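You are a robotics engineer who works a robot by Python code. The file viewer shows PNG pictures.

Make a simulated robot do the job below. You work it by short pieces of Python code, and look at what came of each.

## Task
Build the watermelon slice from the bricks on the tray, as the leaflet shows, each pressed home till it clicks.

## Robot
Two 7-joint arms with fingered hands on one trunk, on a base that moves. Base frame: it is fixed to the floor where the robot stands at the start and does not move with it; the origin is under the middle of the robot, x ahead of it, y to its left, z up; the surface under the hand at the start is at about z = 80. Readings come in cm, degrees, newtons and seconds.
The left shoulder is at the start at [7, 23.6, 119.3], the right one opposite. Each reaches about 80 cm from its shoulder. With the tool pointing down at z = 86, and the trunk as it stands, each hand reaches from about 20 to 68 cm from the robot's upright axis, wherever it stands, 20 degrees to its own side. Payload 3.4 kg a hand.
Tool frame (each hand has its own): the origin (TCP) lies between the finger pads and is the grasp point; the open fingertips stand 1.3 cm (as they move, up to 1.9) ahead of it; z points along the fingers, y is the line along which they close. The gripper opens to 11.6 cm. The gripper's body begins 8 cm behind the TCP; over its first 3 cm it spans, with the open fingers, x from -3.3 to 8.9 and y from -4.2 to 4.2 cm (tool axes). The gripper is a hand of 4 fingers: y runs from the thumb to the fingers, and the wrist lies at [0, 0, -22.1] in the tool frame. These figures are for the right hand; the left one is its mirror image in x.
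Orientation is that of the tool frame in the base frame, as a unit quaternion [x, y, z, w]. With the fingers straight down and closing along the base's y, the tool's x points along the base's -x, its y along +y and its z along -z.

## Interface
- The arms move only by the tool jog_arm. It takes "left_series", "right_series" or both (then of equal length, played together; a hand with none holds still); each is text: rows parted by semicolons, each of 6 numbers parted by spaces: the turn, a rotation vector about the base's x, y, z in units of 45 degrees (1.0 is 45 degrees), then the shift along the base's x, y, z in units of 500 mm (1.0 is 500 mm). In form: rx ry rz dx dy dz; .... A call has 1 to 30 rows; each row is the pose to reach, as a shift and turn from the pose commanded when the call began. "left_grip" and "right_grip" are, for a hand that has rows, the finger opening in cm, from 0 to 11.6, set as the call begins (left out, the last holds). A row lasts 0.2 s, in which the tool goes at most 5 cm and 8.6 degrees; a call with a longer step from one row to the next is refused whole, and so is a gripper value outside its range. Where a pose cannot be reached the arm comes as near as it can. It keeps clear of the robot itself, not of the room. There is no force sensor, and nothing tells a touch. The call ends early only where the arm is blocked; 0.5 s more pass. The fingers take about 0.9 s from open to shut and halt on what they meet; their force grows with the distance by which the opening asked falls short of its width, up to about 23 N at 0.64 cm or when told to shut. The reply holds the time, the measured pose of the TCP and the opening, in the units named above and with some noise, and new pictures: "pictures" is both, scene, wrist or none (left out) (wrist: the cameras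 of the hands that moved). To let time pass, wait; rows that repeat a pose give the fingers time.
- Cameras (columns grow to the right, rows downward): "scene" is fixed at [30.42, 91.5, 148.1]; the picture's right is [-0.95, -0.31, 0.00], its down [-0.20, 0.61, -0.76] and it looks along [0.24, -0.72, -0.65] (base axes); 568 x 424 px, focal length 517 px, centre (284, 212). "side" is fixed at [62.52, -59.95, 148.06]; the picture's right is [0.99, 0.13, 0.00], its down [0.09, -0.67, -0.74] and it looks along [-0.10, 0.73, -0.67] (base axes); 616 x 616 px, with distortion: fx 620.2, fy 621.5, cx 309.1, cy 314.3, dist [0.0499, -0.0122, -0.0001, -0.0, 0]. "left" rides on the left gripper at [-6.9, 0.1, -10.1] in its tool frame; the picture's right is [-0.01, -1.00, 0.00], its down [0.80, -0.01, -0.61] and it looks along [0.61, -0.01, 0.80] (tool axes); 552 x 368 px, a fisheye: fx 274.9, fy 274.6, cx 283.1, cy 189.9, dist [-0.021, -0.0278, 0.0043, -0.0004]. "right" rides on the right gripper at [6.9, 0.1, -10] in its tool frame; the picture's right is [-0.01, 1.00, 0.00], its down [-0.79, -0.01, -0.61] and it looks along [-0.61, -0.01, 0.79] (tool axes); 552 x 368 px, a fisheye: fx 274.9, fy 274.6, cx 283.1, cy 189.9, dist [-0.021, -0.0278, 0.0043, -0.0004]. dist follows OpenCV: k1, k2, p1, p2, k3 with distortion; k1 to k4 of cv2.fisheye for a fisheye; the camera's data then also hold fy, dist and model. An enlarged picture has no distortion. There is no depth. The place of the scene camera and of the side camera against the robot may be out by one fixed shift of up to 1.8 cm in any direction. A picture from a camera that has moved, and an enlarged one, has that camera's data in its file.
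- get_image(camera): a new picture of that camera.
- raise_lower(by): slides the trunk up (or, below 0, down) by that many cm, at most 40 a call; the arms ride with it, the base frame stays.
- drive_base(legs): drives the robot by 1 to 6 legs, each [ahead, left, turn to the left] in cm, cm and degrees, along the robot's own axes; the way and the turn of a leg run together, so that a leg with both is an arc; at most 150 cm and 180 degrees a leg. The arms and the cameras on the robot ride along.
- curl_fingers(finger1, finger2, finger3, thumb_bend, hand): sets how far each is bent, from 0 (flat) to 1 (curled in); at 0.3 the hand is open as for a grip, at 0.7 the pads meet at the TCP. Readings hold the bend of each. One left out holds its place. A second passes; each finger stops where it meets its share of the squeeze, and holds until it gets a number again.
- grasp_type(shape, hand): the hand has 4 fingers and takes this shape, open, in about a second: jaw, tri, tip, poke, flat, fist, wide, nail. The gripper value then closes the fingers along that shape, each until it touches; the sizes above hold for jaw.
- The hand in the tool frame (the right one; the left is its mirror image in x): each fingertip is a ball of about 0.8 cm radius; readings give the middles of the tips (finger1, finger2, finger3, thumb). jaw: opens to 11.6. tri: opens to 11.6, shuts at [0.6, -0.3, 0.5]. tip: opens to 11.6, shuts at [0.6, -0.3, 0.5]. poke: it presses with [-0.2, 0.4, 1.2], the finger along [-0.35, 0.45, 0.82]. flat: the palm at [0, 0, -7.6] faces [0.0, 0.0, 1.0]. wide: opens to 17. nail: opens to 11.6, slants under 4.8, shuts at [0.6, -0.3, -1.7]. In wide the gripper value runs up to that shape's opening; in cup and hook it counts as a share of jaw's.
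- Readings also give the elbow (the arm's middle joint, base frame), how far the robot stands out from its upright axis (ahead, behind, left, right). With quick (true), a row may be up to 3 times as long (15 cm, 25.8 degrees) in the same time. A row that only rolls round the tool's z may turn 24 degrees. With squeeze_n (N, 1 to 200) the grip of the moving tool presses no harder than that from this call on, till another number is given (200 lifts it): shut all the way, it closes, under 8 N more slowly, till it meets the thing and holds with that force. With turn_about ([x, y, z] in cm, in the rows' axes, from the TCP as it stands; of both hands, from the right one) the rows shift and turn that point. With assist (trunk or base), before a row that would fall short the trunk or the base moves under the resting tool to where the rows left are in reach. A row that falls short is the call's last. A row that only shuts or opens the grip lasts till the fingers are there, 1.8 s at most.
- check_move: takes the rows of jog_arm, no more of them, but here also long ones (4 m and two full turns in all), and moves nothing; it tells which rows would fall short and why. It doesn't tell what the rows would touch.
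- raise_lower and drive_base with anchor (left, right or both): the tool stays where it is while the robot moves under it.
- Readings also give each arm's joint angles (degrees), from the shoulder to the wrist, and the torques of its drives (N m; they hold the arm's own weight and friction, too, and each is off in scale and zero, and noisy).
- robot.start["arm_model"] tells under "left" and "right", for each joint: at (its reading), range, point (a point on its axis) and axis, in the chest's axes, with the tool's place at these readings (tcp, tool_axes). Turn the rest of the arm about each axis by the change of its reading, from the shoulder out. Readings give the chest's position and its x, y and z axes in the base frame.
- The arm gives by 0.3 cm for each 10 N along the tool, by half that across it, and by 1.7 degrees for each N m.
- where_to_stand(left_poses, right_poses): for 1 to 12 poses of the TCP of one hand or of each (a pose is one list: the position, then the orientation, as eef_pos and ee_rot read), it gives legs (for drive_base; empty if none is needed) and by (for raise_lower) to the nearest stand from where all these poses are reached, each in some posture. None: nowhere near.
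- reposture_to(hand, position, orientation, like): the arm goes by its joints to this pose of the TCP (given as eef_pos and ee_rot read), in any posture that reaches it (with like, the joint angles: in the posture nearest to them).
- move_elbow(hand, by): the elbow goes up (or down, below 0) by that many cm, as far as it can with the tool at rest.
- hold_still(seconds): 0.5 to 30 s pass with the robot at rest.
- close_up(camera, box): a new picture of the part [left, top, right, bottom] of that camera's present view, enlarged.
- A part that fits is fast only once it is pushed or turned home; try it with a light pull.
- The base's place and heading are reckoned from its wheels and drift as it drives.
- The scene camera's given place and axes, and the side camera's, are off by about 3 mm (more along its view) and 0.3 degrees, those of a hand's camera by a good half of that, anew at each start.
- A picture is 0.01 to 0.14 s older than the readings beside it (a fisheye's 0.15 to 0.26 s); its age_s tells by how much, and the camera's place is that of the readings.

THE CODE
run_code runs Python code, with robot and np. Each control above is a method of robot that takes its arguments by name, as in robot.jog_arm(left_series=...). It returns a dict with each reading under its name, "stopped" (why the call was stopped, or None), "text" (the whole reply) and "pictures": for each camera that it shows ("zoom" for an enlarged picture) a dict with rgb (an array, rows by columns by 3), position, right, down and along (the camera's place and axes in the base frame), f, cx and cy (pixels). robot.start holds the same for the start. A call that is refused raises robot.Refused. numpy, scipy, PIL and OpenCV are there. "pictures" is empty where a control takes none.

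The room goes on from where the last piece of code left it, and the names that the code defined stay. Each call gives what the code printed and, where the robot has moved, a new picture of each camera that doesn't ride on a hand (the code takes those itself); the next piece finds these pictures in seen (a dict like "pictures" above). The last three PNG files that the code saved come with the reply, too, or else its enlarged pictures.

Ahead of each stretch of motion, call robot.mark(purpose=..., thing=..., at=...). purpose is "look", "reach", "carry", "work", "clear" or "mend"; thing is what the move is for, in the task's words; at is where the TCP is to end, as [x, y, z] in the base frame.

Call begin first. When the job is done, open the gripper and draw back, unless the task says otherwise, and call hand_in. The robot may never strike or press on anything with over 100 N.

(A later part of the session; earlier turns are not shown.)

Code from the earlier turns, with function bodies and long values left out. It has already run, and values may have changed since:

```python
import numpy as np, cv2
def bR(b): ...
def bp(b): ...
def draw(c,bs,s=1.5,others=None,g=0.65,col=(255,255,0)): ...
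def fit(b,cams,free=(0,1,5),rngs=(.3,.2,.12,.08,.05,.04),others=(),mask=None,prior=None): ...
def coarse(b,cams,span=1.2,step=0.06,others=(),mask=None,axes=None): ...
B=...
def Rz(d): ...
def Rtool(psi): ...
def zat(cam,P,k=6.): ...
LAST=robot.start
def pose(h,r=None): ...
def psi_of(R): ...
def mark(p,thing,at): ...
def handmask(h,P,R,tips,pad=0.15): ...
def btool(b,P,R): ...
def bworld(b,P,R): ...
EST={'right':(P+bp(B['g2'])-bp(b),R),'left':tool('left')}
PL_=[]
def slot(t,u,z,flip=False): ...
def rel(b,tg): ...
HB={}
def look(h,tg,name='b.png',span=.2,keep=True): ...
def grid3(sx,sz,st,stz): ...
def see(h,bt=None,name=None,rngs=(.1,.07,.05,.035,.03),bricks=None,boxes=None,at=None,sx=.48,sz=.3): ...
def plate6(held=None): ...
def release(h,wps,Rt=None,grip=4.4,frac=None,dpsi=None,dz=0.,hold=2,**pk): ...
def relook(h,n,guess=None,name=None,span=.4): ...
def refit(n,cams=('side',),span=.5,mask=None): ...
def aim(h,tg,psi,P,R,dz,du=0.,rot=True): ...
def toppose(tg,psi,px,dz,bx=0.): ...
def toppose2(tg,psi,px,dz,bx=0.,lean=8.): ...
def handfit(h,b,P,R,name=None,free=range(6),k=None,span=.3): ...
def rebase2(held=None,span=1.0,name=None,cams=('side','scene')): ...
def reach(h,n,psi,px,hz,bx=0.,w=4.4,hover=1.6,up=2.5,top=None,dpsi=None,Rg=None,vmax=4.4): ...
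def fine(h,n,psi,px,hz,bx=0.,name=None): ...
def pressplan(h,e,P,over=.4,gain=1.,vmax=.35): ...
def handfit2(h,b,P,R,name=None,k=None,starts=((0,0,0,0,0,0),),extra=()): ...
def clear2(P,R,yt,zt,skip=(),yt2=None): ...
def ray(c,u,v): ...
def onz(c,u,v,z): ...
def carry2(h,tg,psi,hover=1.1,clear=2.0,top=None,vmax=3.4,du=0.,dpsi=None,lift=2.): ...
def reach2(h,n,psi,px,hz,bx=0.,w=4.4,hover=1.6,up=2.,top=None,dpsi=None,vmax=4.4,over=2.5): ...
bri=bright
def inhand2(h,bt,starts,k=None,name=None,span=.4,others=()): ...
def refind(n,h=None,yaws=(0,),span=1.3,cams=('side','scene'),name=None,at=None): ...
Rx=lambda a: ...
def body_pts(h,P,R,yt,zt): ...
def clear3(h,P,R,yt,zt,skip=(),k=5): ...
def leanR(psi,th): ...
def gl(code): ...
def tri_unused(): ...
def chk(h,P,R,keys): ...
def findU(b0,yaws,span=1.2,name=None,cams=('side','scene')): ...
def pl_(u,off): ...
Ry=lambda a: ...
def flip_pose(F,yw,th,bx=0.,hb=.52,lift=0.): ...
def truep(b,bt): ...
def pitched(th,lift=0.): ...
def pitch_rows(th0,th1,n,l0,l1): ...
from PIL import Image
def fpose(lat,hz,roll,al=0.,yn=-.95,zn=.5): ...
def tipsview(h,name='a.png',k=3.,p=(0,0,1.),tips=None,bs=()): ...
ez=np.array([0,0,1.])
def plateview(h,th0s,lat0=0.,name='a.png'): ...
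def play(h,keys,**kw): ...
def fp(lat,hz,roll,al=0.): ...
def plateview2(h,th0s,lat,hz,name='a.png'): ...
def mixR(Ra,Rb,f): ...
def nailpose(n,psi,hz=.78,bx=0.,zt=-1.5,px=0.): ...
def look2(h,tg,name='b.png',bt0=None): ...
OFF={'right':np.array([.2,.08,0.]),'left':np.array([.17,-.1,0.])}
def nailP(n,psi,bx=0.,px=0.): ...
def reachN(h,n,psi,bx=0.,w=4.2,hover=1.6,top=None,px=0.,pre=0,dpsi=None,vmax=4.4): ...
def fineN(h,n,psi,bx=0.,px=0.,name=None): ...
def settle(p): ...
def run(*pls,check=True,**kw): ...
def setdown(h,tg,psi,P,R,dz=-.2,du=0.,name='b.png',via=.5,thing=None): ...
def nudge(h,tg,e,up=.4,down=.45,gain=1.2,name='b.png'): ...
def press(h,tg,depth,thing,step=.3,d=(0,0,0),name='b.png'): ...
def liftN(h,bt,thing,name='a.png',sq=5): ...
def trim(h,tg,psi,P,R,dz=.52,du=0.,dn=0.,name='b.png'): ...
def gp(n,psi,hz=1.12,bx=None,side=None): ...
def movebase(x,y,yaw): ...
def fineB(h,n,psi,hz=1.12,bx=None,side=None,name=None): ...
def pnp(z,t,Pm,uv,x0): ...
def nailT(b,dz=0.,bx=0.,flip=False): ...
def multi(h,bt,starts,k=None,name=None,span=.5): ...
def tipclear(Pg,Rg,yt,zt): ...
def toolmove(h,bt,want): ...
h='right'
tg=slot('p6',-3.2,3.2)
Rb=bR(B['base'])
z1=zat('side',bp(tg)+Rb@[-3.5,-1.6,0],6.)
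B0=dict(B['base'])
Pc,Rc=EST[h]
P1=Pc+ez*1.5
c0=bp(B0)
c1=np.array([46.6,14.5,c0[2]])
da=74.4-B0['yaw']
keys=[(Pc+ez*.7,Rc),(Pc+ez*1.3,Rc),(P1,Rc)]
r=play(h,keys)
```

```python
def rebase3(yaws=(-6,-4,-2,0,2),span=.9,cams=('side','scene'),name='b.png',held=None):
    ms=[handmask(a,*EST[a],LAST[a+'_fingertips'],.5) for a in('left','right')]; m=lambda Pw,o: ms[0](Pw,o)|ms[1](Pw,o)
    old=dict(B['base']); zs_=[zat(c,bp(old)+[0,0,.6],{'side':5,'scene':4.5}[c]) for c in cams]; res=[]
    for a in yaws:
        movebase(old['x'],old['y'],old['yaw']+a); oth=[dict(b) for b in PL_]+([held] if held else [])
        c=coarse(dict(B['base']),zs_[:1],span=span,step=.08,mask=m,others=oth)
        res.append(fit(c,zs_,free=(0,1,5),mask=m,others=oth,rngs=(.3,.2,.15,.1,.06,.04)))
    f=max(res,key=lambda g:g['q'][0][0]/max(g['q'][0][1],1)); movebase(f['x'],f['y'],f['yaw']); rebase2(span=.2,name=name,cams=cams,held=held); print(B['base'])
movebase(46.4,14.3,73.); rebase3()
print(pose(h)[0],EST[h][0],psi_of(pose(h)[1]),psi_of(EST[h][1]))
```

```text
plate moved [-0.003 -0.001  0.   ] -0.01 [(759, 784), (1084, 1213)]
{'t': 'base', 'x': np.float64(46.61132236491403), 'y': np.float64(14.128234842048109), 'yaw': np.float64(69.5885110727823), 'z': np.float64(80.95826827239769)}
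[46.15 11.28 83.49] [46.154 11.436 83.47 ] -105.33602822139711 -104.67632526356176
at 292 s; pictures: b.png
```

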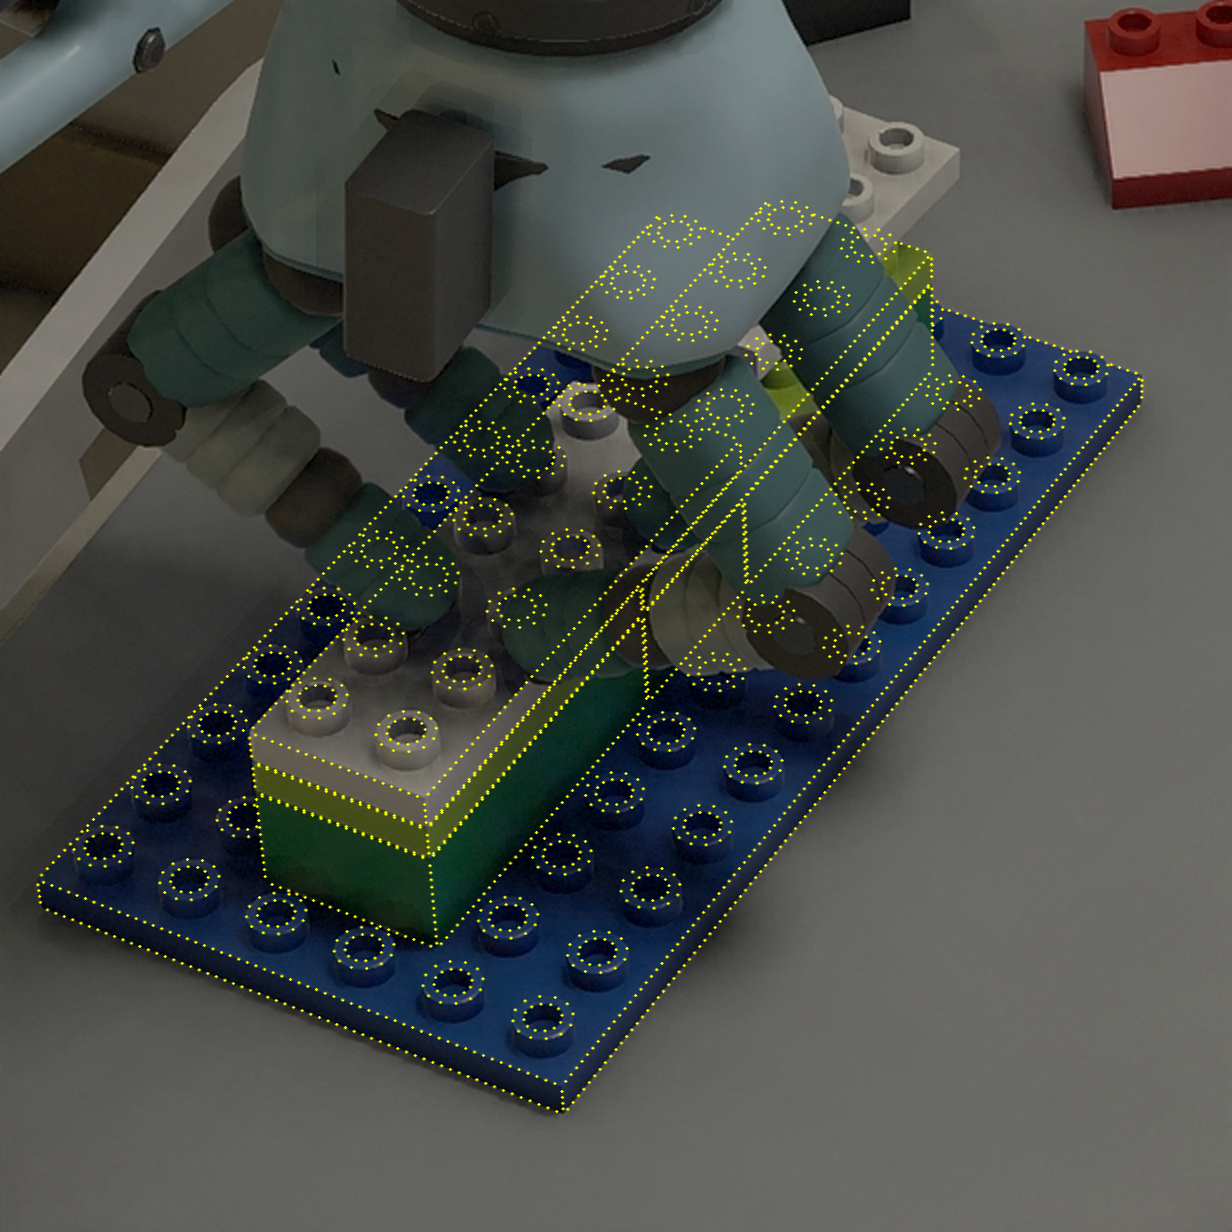

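```python
Rb=bR(B['base']); t4=slot('p4',4.8,3.2); p=bp(t4)+Rb@[1.66,.38,.42]
W4=dict(t='p4',x=p[0],y=p[1],z=p[2],yaw=B['base']['yaw']-3.3)
m=handmask(h,*EST[h],LAST[h+'_fingertips'],.4); zs_=[zat(c,p+[0,0,.5]) for c in('scene','side')]
c=coarse(W4,zs_,span=.6,step=.06,mask=m,others=PL_); W4=fit(c,zs_,free=(0,1,5),mask=m,others=PL_,rngs=(.2,.15,.1,.06,.04))
print(rel(W4,t4),W4['q']); Image.fromarray(draw(zs_[0],[W4],1.6)).save('a.png')
```

```text
(array([1.647, 0.449, 0.42 ]), array([ 0.  ,  0.  , -2.88])) [(365, 370), (41, 41)]
at 292 s; pictures: a.png
```

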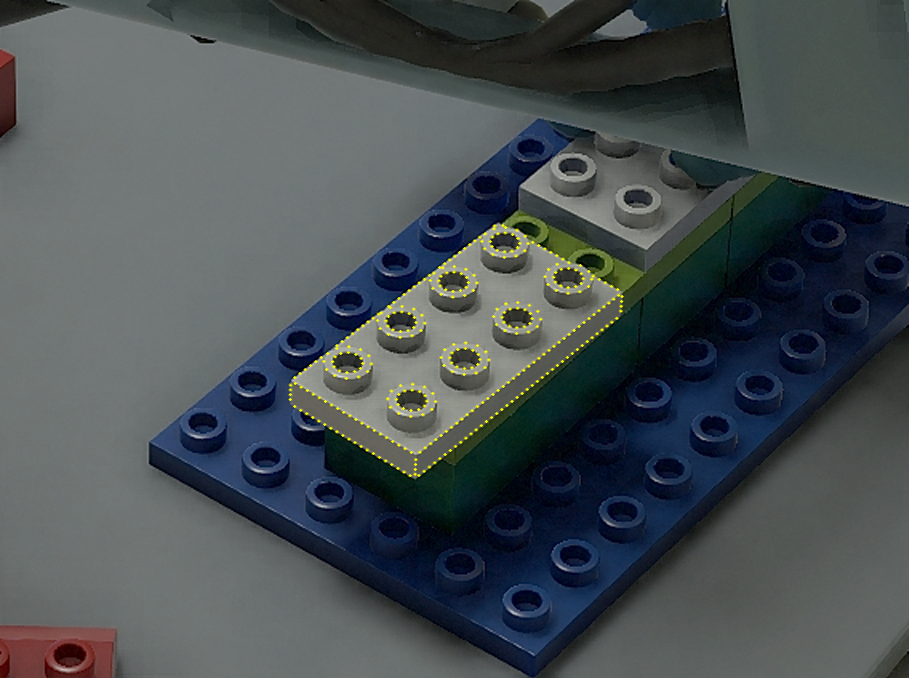

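```python
Pg,Rg=nailT(W4,dz=-.25,bx=-.3,flip=False); print(psi_of(Rg),Pg)
P,R=EST[h]; p=release(h,[P+ez*1.7,Pg+ez*1.9,Pg+ez*1.3],Rg,grip=4.1,frac=[0,1,1],hold=3,vmax=3.,rnd=1.2)
mark('reach','white 2x4 plate',Pg); run(settle(p),squeeze_n=200); print(LAST['right_fingertips'])
rebase2(span=.3,cams=('side',),held=W4)
bt=inhand2(h,btool(W4,*EST[h]),[(0,0,0)],name='a.png')
```

```text
-113.2938743376949 [48.32  20.052 83.428]
right 10 rows t=295.1 read-est [ 0.09 -0.09 -0.14] [ 0.    0.41 -0.12] w 4.06
[[1.9, 2.56, -1.66], [-1.96, 2.6, -1.51], [-1.96, -2.7, -1.6], [1.89, -2.66, -1.47]]
 plate moved [-0.141  0.391  0.   ] -0.15 [(339, 1406)]
 held [ 0.802 -0.333 -0.025] [-4.02  0.22  2.48] [(123, 326)]
  tips on brick [[1.23, -2.95, 1.43], [-2.62, -3.15, 1.28], [-2.85, 2.13, 1.74], [0.99, 2.26, 1.6]]
at 295 s; pictures: scene, side, a.png
```

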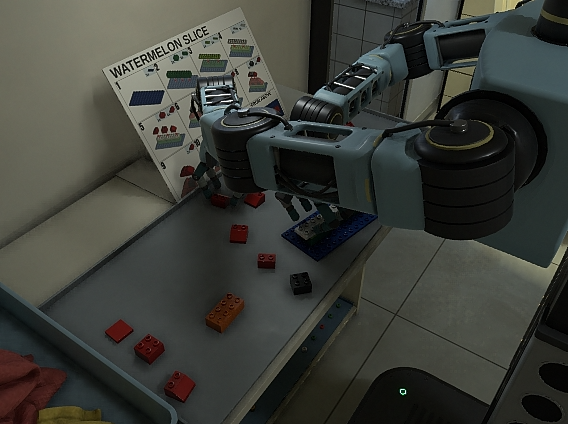

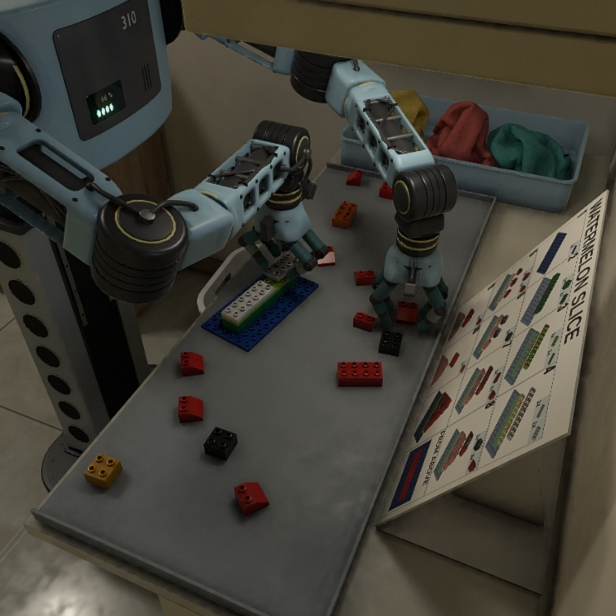

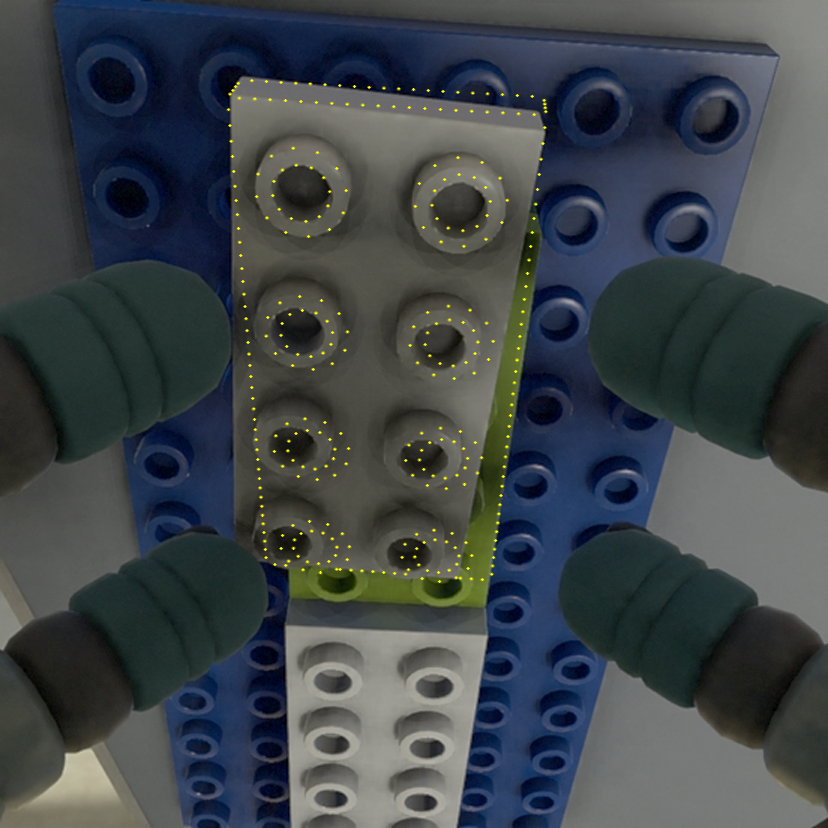

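```python
rebase3(yaws=(-9,-7,-5,-3),span=1.2,cams=('side',))
Rb=bR(B['base']); t4=slot('p4',4.8,3.2); p=bp(t4)+Rb@[1.65,.45,.42]
W4=dict(t='p4',x=p[0],y=p[1],z=p[2],yaw=B['base']['yaw']-2.9)
bt=inhand2(h,btool(W4,*EST[h]),[(0,0,0)],name='a.png'); print(bp(btool(W4,*EST[h])))
```

```text
plate moved [-0.001 -0.002  0.   ] 0.0 [(1238, 1331)]
{'t': 'base', 'x': np.float64(45.43346262386888), 'y': np.float64(14.902302620263157), 'yaw': np.float64(62.60757378001597), 'z': np.float64(80.95826827239769)}
 held [ 0.737 -0.569  0.083] [-1.05  0.5   6.71] [(295, 315)]
  tips on brick [[1.54, -3.0, 1.67], [-2.29, -3.49, 1.55], [-2.91, 1.77, 1.74], [0.92, 2.18, 1.58]]
[ 0.595 -0.603  0.15 ]
at 295 s; pictures: b.png, a.png
```

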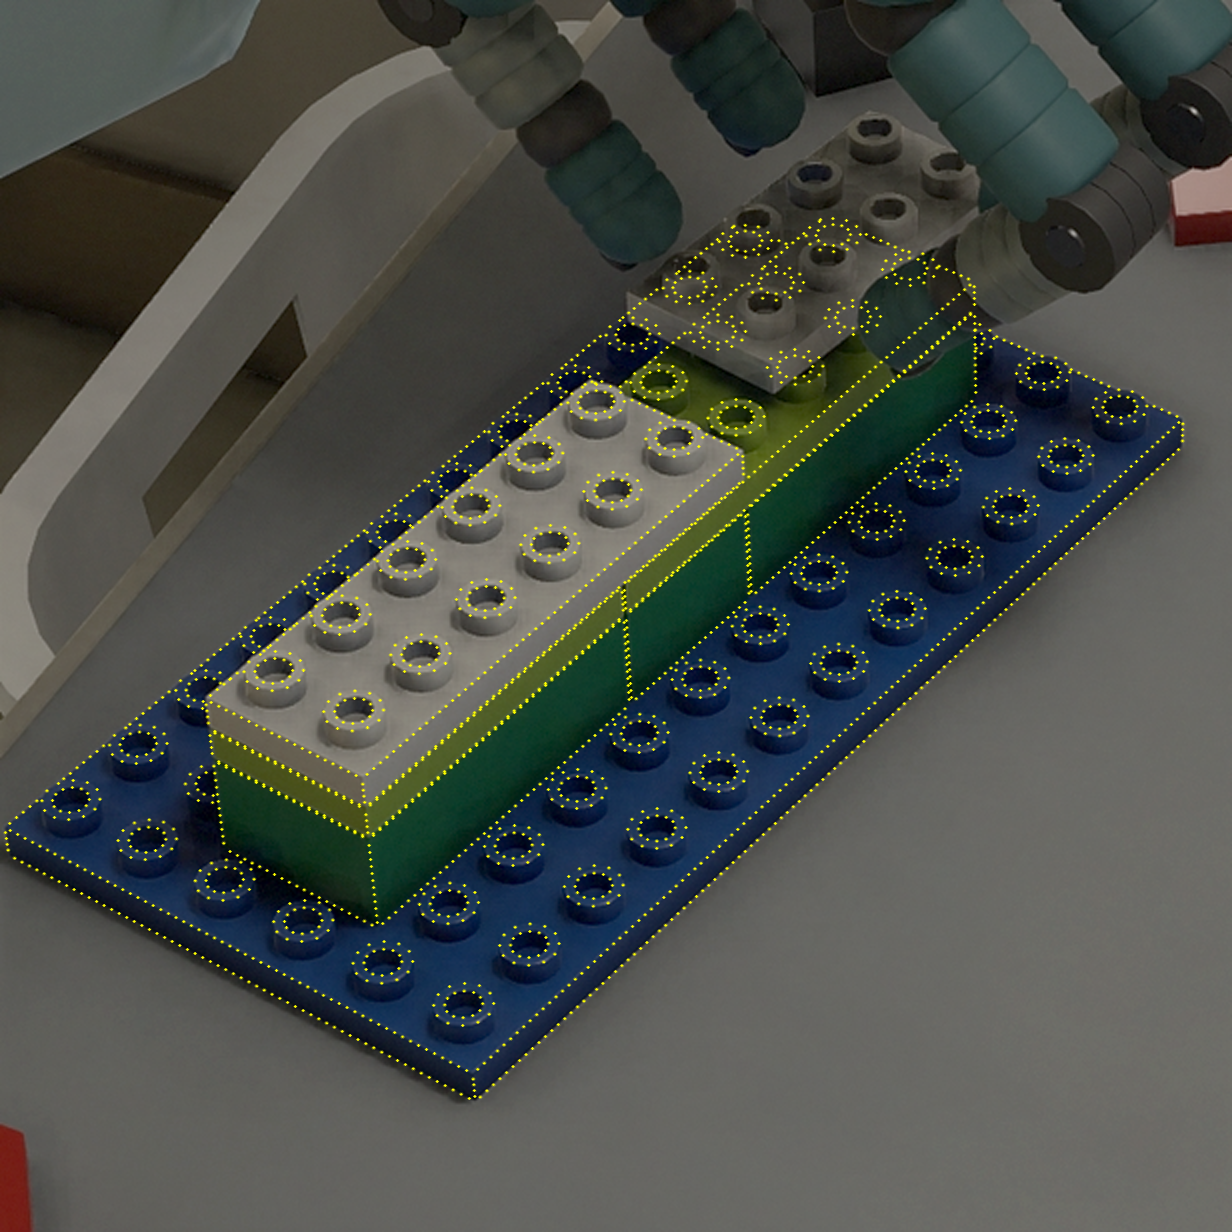

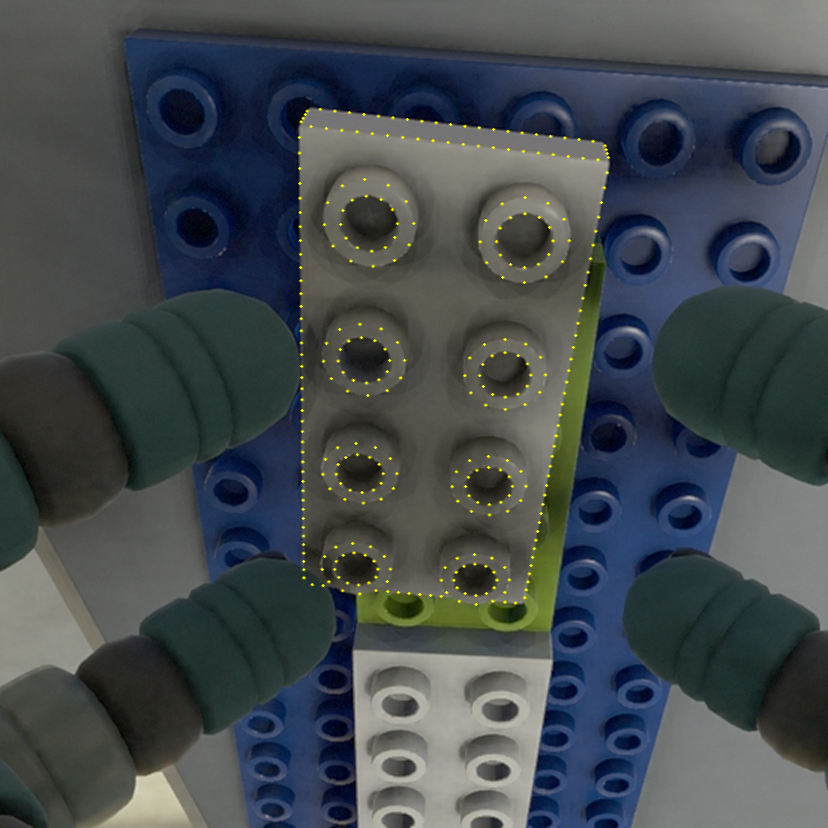

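```python
want=dict(t='p4',x=.25,y=0.,z=-1.15,R=np.diag([1.,-1,-1]),yaw=0.)
P,R=see(h,bt); EST[h]=(P,EST[h][1]); W4=bworld(bt,P,R); print(rel(W4,t4))
Pg,Rg=toolmove(h,bt,want); Rg=Rtool(psi_of(Rg)); print(Pg-P,tipclear(Pg,Rg,2.6,-1.6),tipclear(Pg,Rg,2.,-1.7))
mark('reach','white 2x4 plate',Pg)
play(h,[(P+(Pg-P)*[a,a,b],mixR(EST[h][1],Rg,a)) for a,b in((.7,.05),(1,.3),(1,.75),(1,1),(1,1))])
bt=inhand2(h,want,[(0,0,0),(0,0,.2)],name='a.png')
```

```text
seen-est [-0.094 -0.107 -0.052] [-0.01  0.67 -0.09] (1491, 1544, 0.31)
(array([1.657, 0.461, 0.438]), array([-0.44, -0.21, -2.7 ]))
[-0.333  0.686 -1.235] [0.33, 0.89, 0.16, 1.02] [0.05, 0.51, -0.15, 0.6]
 held [ 0.205  0.045 -1.189] [-0.77  0.24  0.1 ] [(311, 328)]
  tips on brick [[1.7, -2.52, 0.43], [-2.16, -2.56, 0.3], [-2.17, 2.74, 0.46], [1.68, 2.7, 0.31]]
at 296 s; pictures: scene, side, a.png
```

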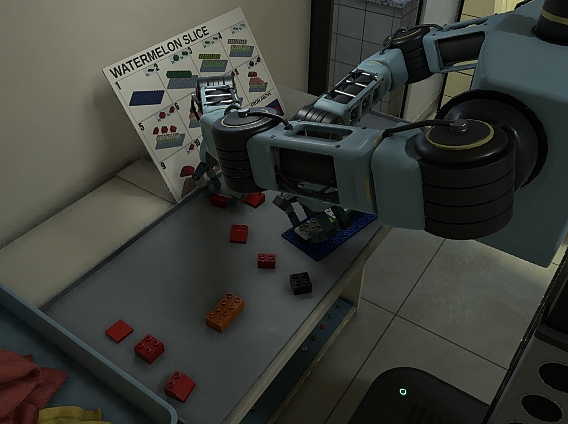

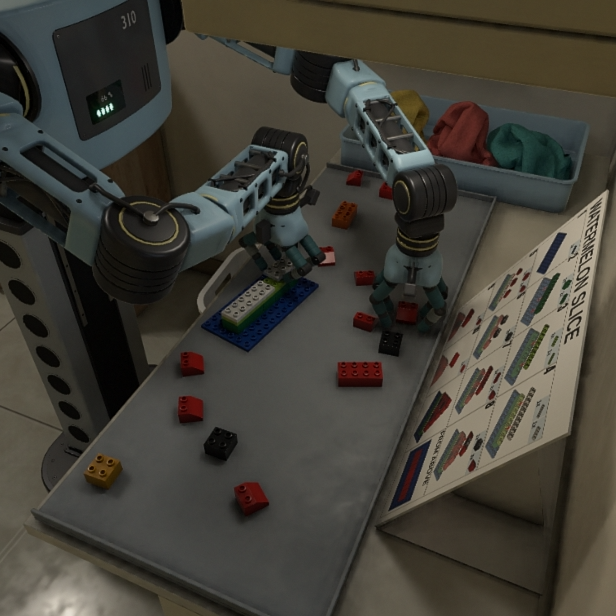

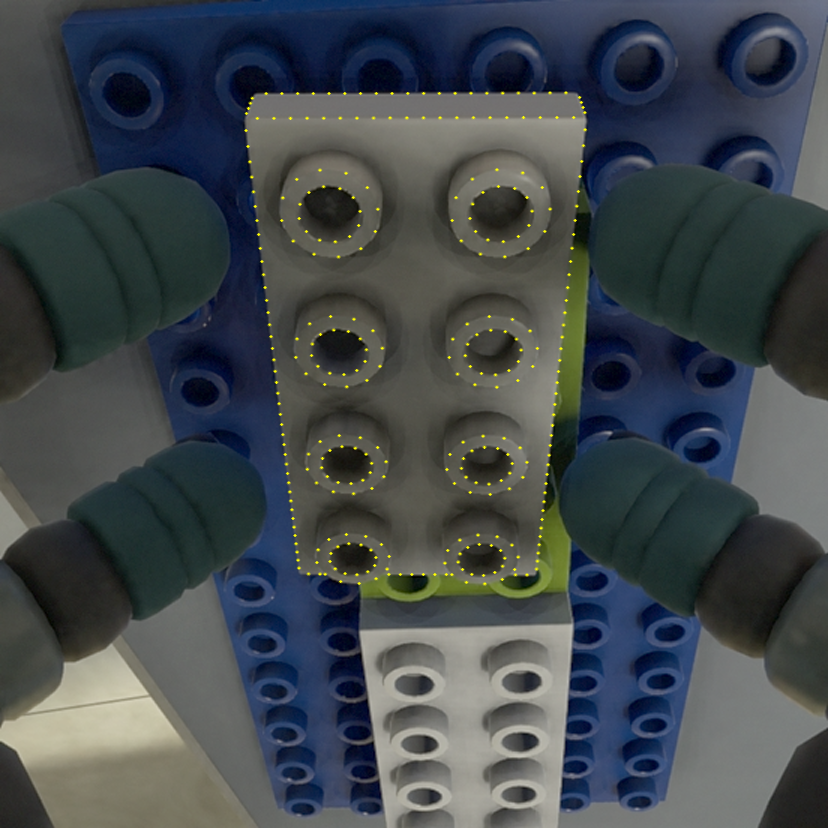

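```python
P,R=EST[h]; Rb=bR(B['base']); tg=slot('p4',4.8,3.2); psi=B['base']['yaw']-180
d=Rb@[-1.5,-.46,0]; keys=[(P+ez*.13,R)]*6+[(P+ez*.5,R),(P+ez*.9,R)]+[(P+ez*1.1+d*s,Rz(2.7*s)@R) for s in(.2,.6,1,1,1)]
mark('carry','white 2x4 plate',keys[-1][0])
r=play(h,keys,right_grip=0,squeeze_n=5); print(r['right_fingertips'],r['right_gripper_width'])
b1=inhand2(h,dict(want,z=-.55),[(0,0,0),(0,0,.4),(0,0,0,5,0,0),(0,0,0,-5,0,0)],name='a.png')
```

```text
[[1.86, 1.49, -1.69], [-1.87, 1.51, -1.85], [-1.92, -1.62, -1.76], [1.97, -1.43, -1.79]] 1.5
 held [ 0.685 -0.009 -0.104] [-0.04 -0.08  0.69] [(200, 226)]
  tips on brick [[1.19, -1.49, 1.59], [-2.54, -1.55, 1.74], [-2.63, 1.58, 1.65], [1.26, 1.43, 1.69]]
at 299 s; pictures: scene, side, a.png
```

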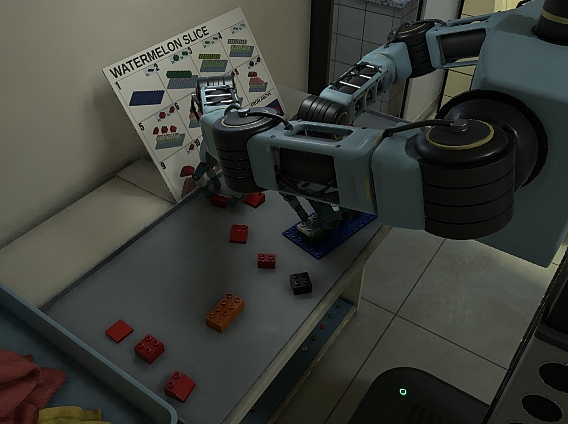

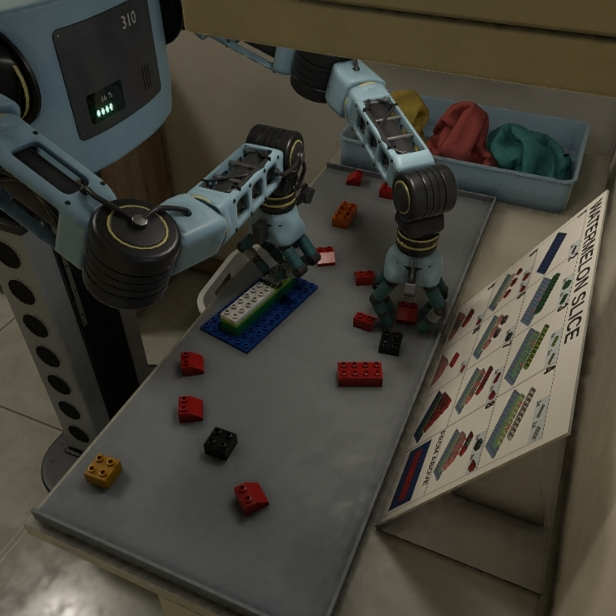

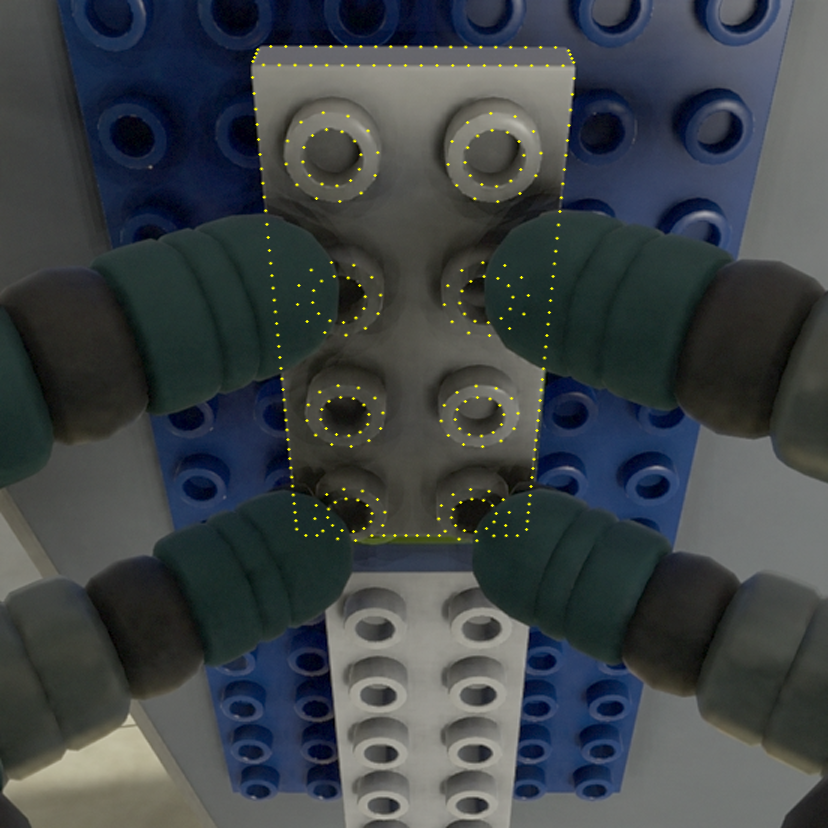

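```python
rebase3(yaws=(-2,0,2),span=.5,cams=('side',),name=None,held=bworld(b1,*EST[h])); tg=slot('p4',4.8,3.2); psi=B['base']['yaw']-180
HB[h]=b1; P,R,e=look(h,tg); OFF[h]=pose(h)[0]-P
r=robot.hold_still if False else None
z1=zat('side',bp(tg),6.); Image.fromarray(np.array(bri(z1,2.0,1200))).save('a.png'); print(LAST['right_fingertips'])
```

```text
plate moved [ 0.003 -0.001  0.   ] 0.0 [(1190, 1250)]
{'t': 'base', 'x': np.float64(45.37166812733531), 'y': np.float64(14.464808252032302), 'yaw': np.float64(62.629446925437556), 'z': np.float64(80.95826827239769)}
 held [ 0.685 -0.009 -0.103] [-0.08 -0.06  0.67] [(205, 227)]
 seen-est [ 0.012  0.125 -0.053] [ 0.33  0.12 -0.09] (1156, 1183, 0.3)
 off slot [1.135 0.191 0.436] [ 0.18 -0.18 -0.69]
[[1.86, 1.49, -1.69], [-1.87, 1.51, -1.85], [-1.92, -1.62, -1.76], [1.97, -1.43, -1.79]]
at 299 s; pictures: b.png, a.png
```

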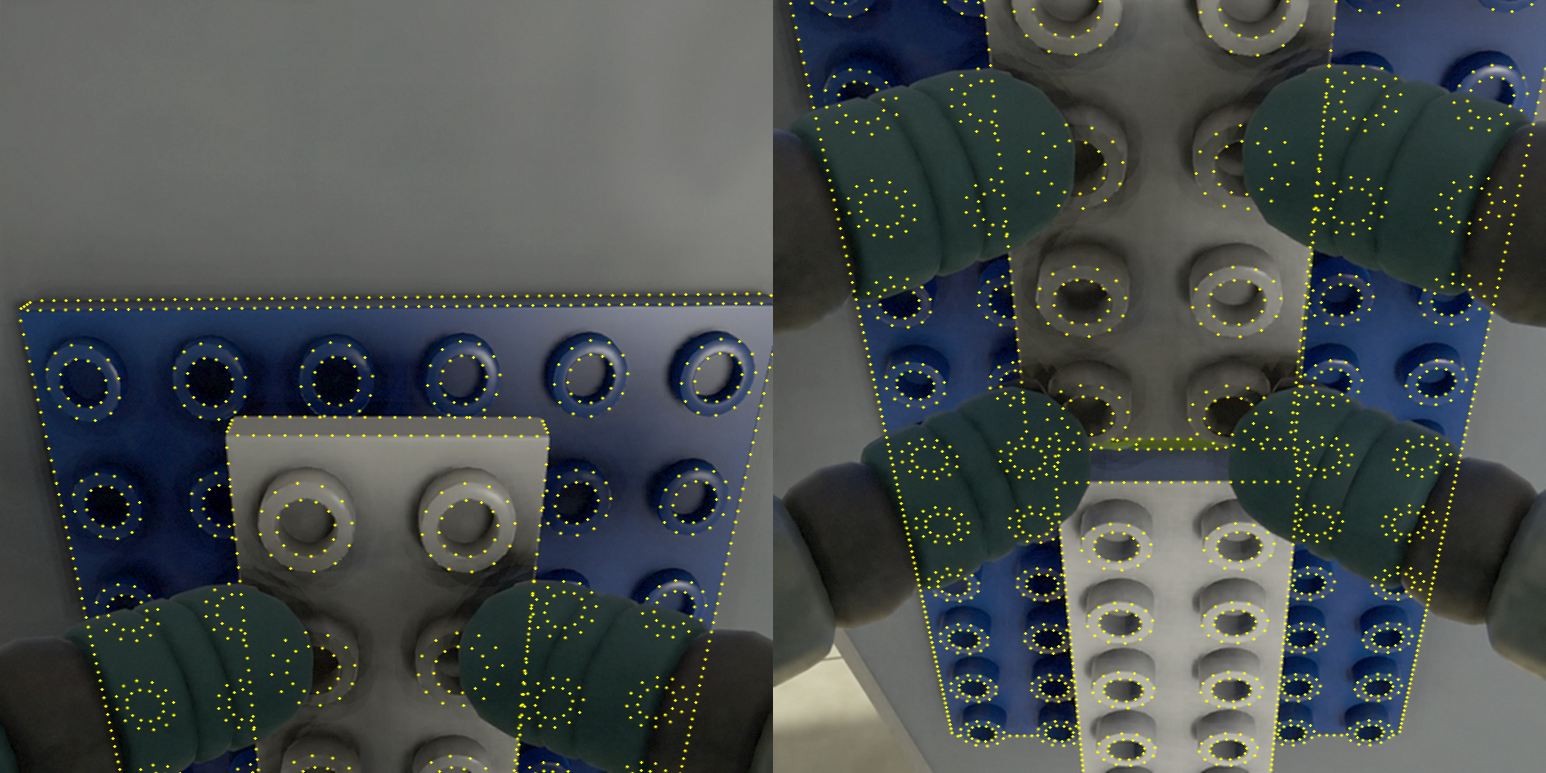

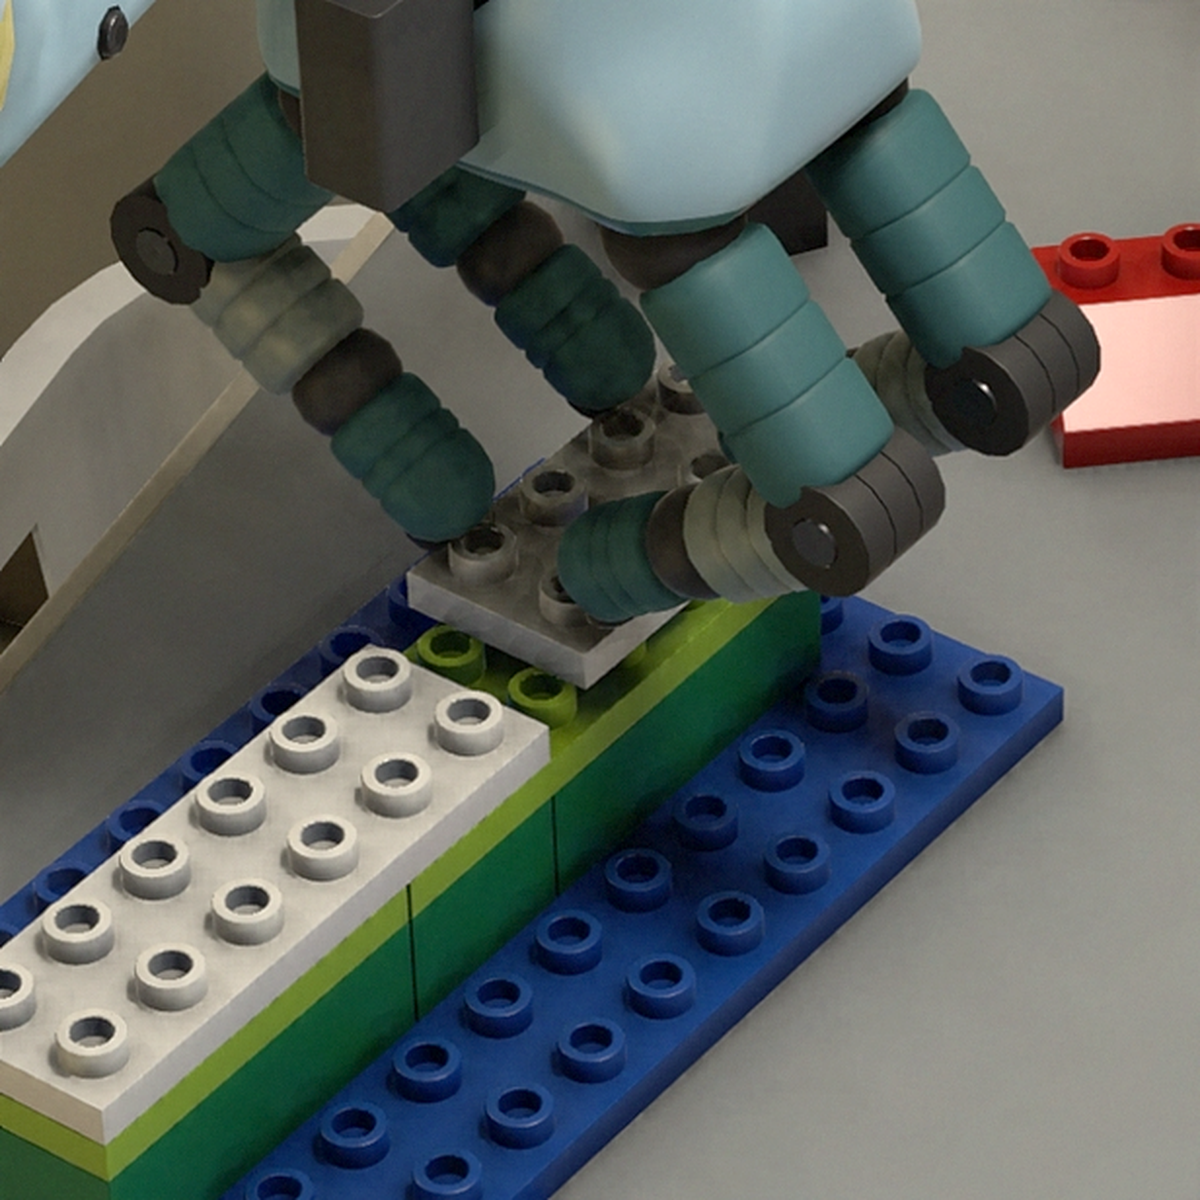

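```python
EST[h]=(P,EST[h][1]); R_=EST[h][1]; mark('carry','white 2x4 plate',P+ez*.4)
r=play(h,[(P+ez*.25,R_),(P+ez*.4,R_),(P+ez*.4,R_)]); print(r['right_fingertips'],r['right_gripper_width'])
HB[h]=inhand2(h,HB[h],[(0,0,0),(0,0,.4)]); P,R,e=look(h,tg)
```

```text
[[1.86, 1.49, -1.69], [-1.87, 1.51, -1.85], [-1.92, -1.62, -1.76], [1.97, -1.43, -1.79]] 1.51
 held [ 0.686 -0.035 -0.155] [ 0.37 -0.04  0.62] [(203, 224)]
  tips on brick [[1.19, -1.5, 1.55], [-2.54, -1.56, 1.7], [-2.62, 1.57, 1.59], [1.27, 1.42, 1.63]]
 held [ 0.688 -0.033 -0.154] [0.24 0.   0.62] [(207, 224)]
 seen-est [ 0.045 -0.068 -0.053] [ 0.39  0.19 -0.09] (1120, 1151, 0.31)
 off slot [1.098 0.144 0.835] [ 0.59 -0.26 -0.64]
at 300 s; pictures: scene, side, b.png
```

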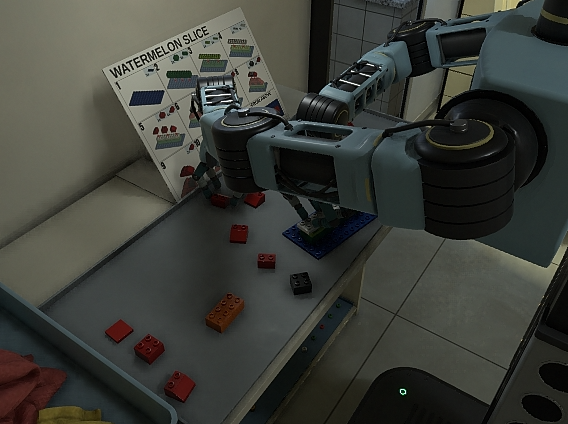

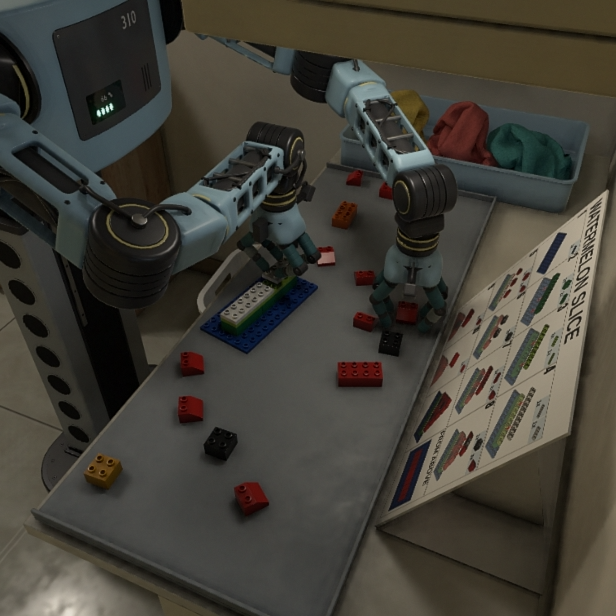

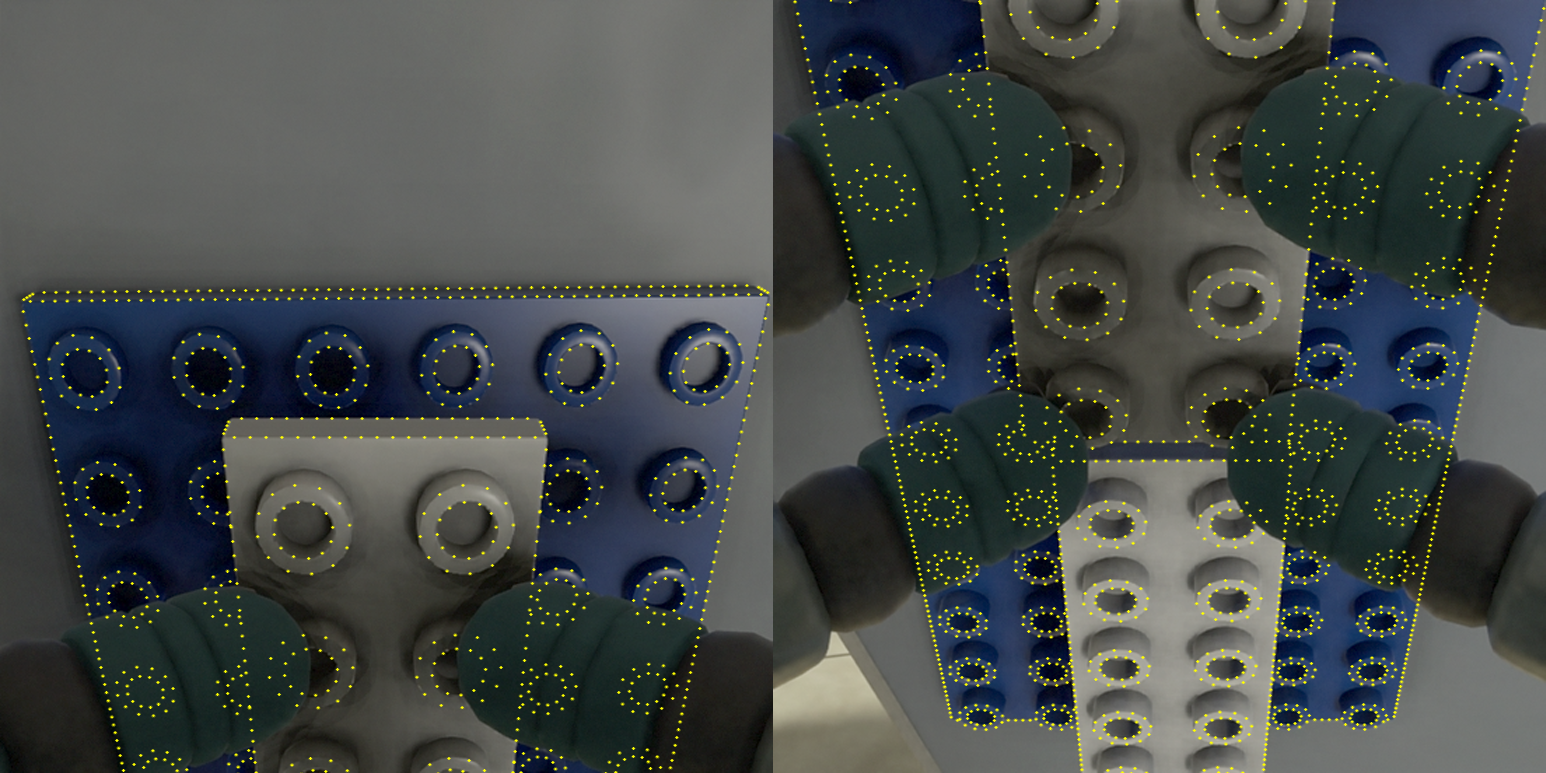

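```python
P,R,e=trim(h,tg,psi,P,R,dz=.72,du=.0)
```

```text
held [ 0.69  -0.032 -0.152] [0.17 0.12 0.58] [(202, 224)]
 seen-est [0.039 0.11  0.075] [ 0.12  0.31 -0.34] (1253, 1302, 0.32)
 off slot [0.119 0.011 0.79 ] [-0.1   0.17 -0.21]
at 301 s; pictures: scene, side, b.png
```

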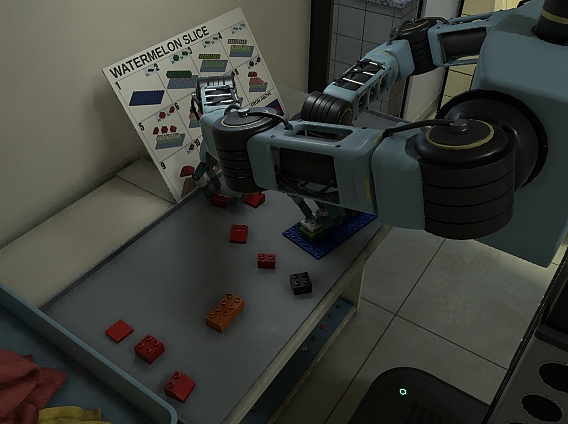

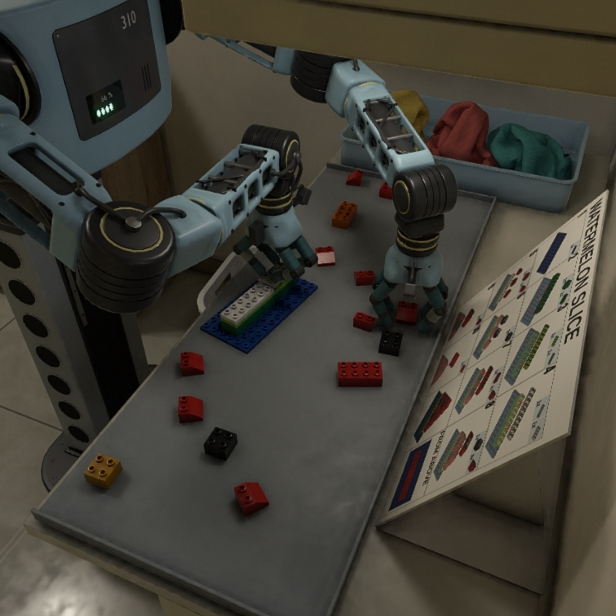

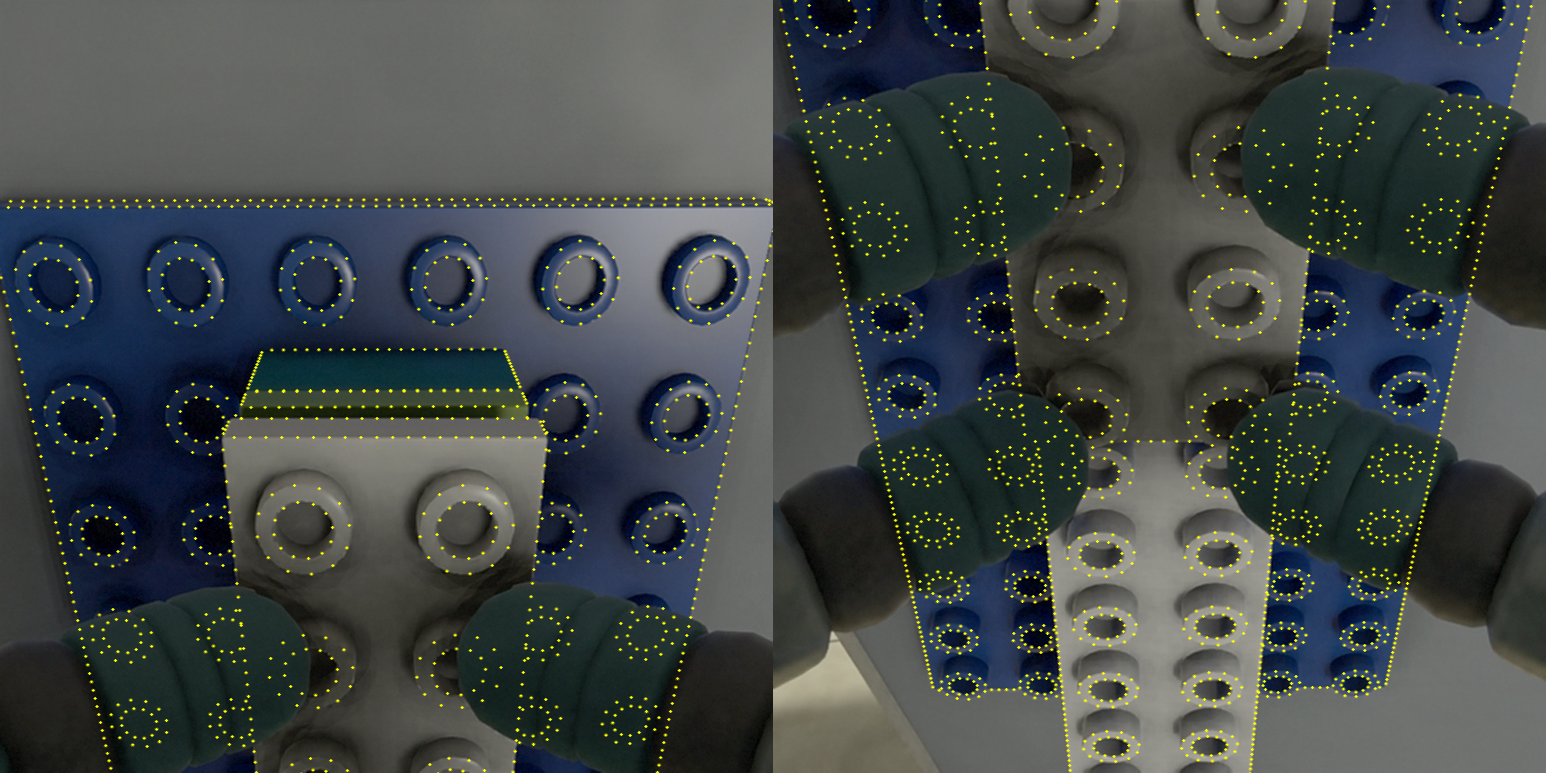

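```python
P,R,e=trim(h,tg,psi,P,R,dz=.48,du=.0)
```

```text
held [ 0.677 -0.028 -0.118] [-1.06 -0.75  0.7 ] [(204, 227)]
 seen-est [-0.044  0.015  0.137] [-0.1   0.44 -0.08] (1263, 1322, 0.33)
 off slot [-0.02   0.046  0.58 ] [-1.22  1.11  0.14]
at 302 s; pictures: scene, side, b.png
```

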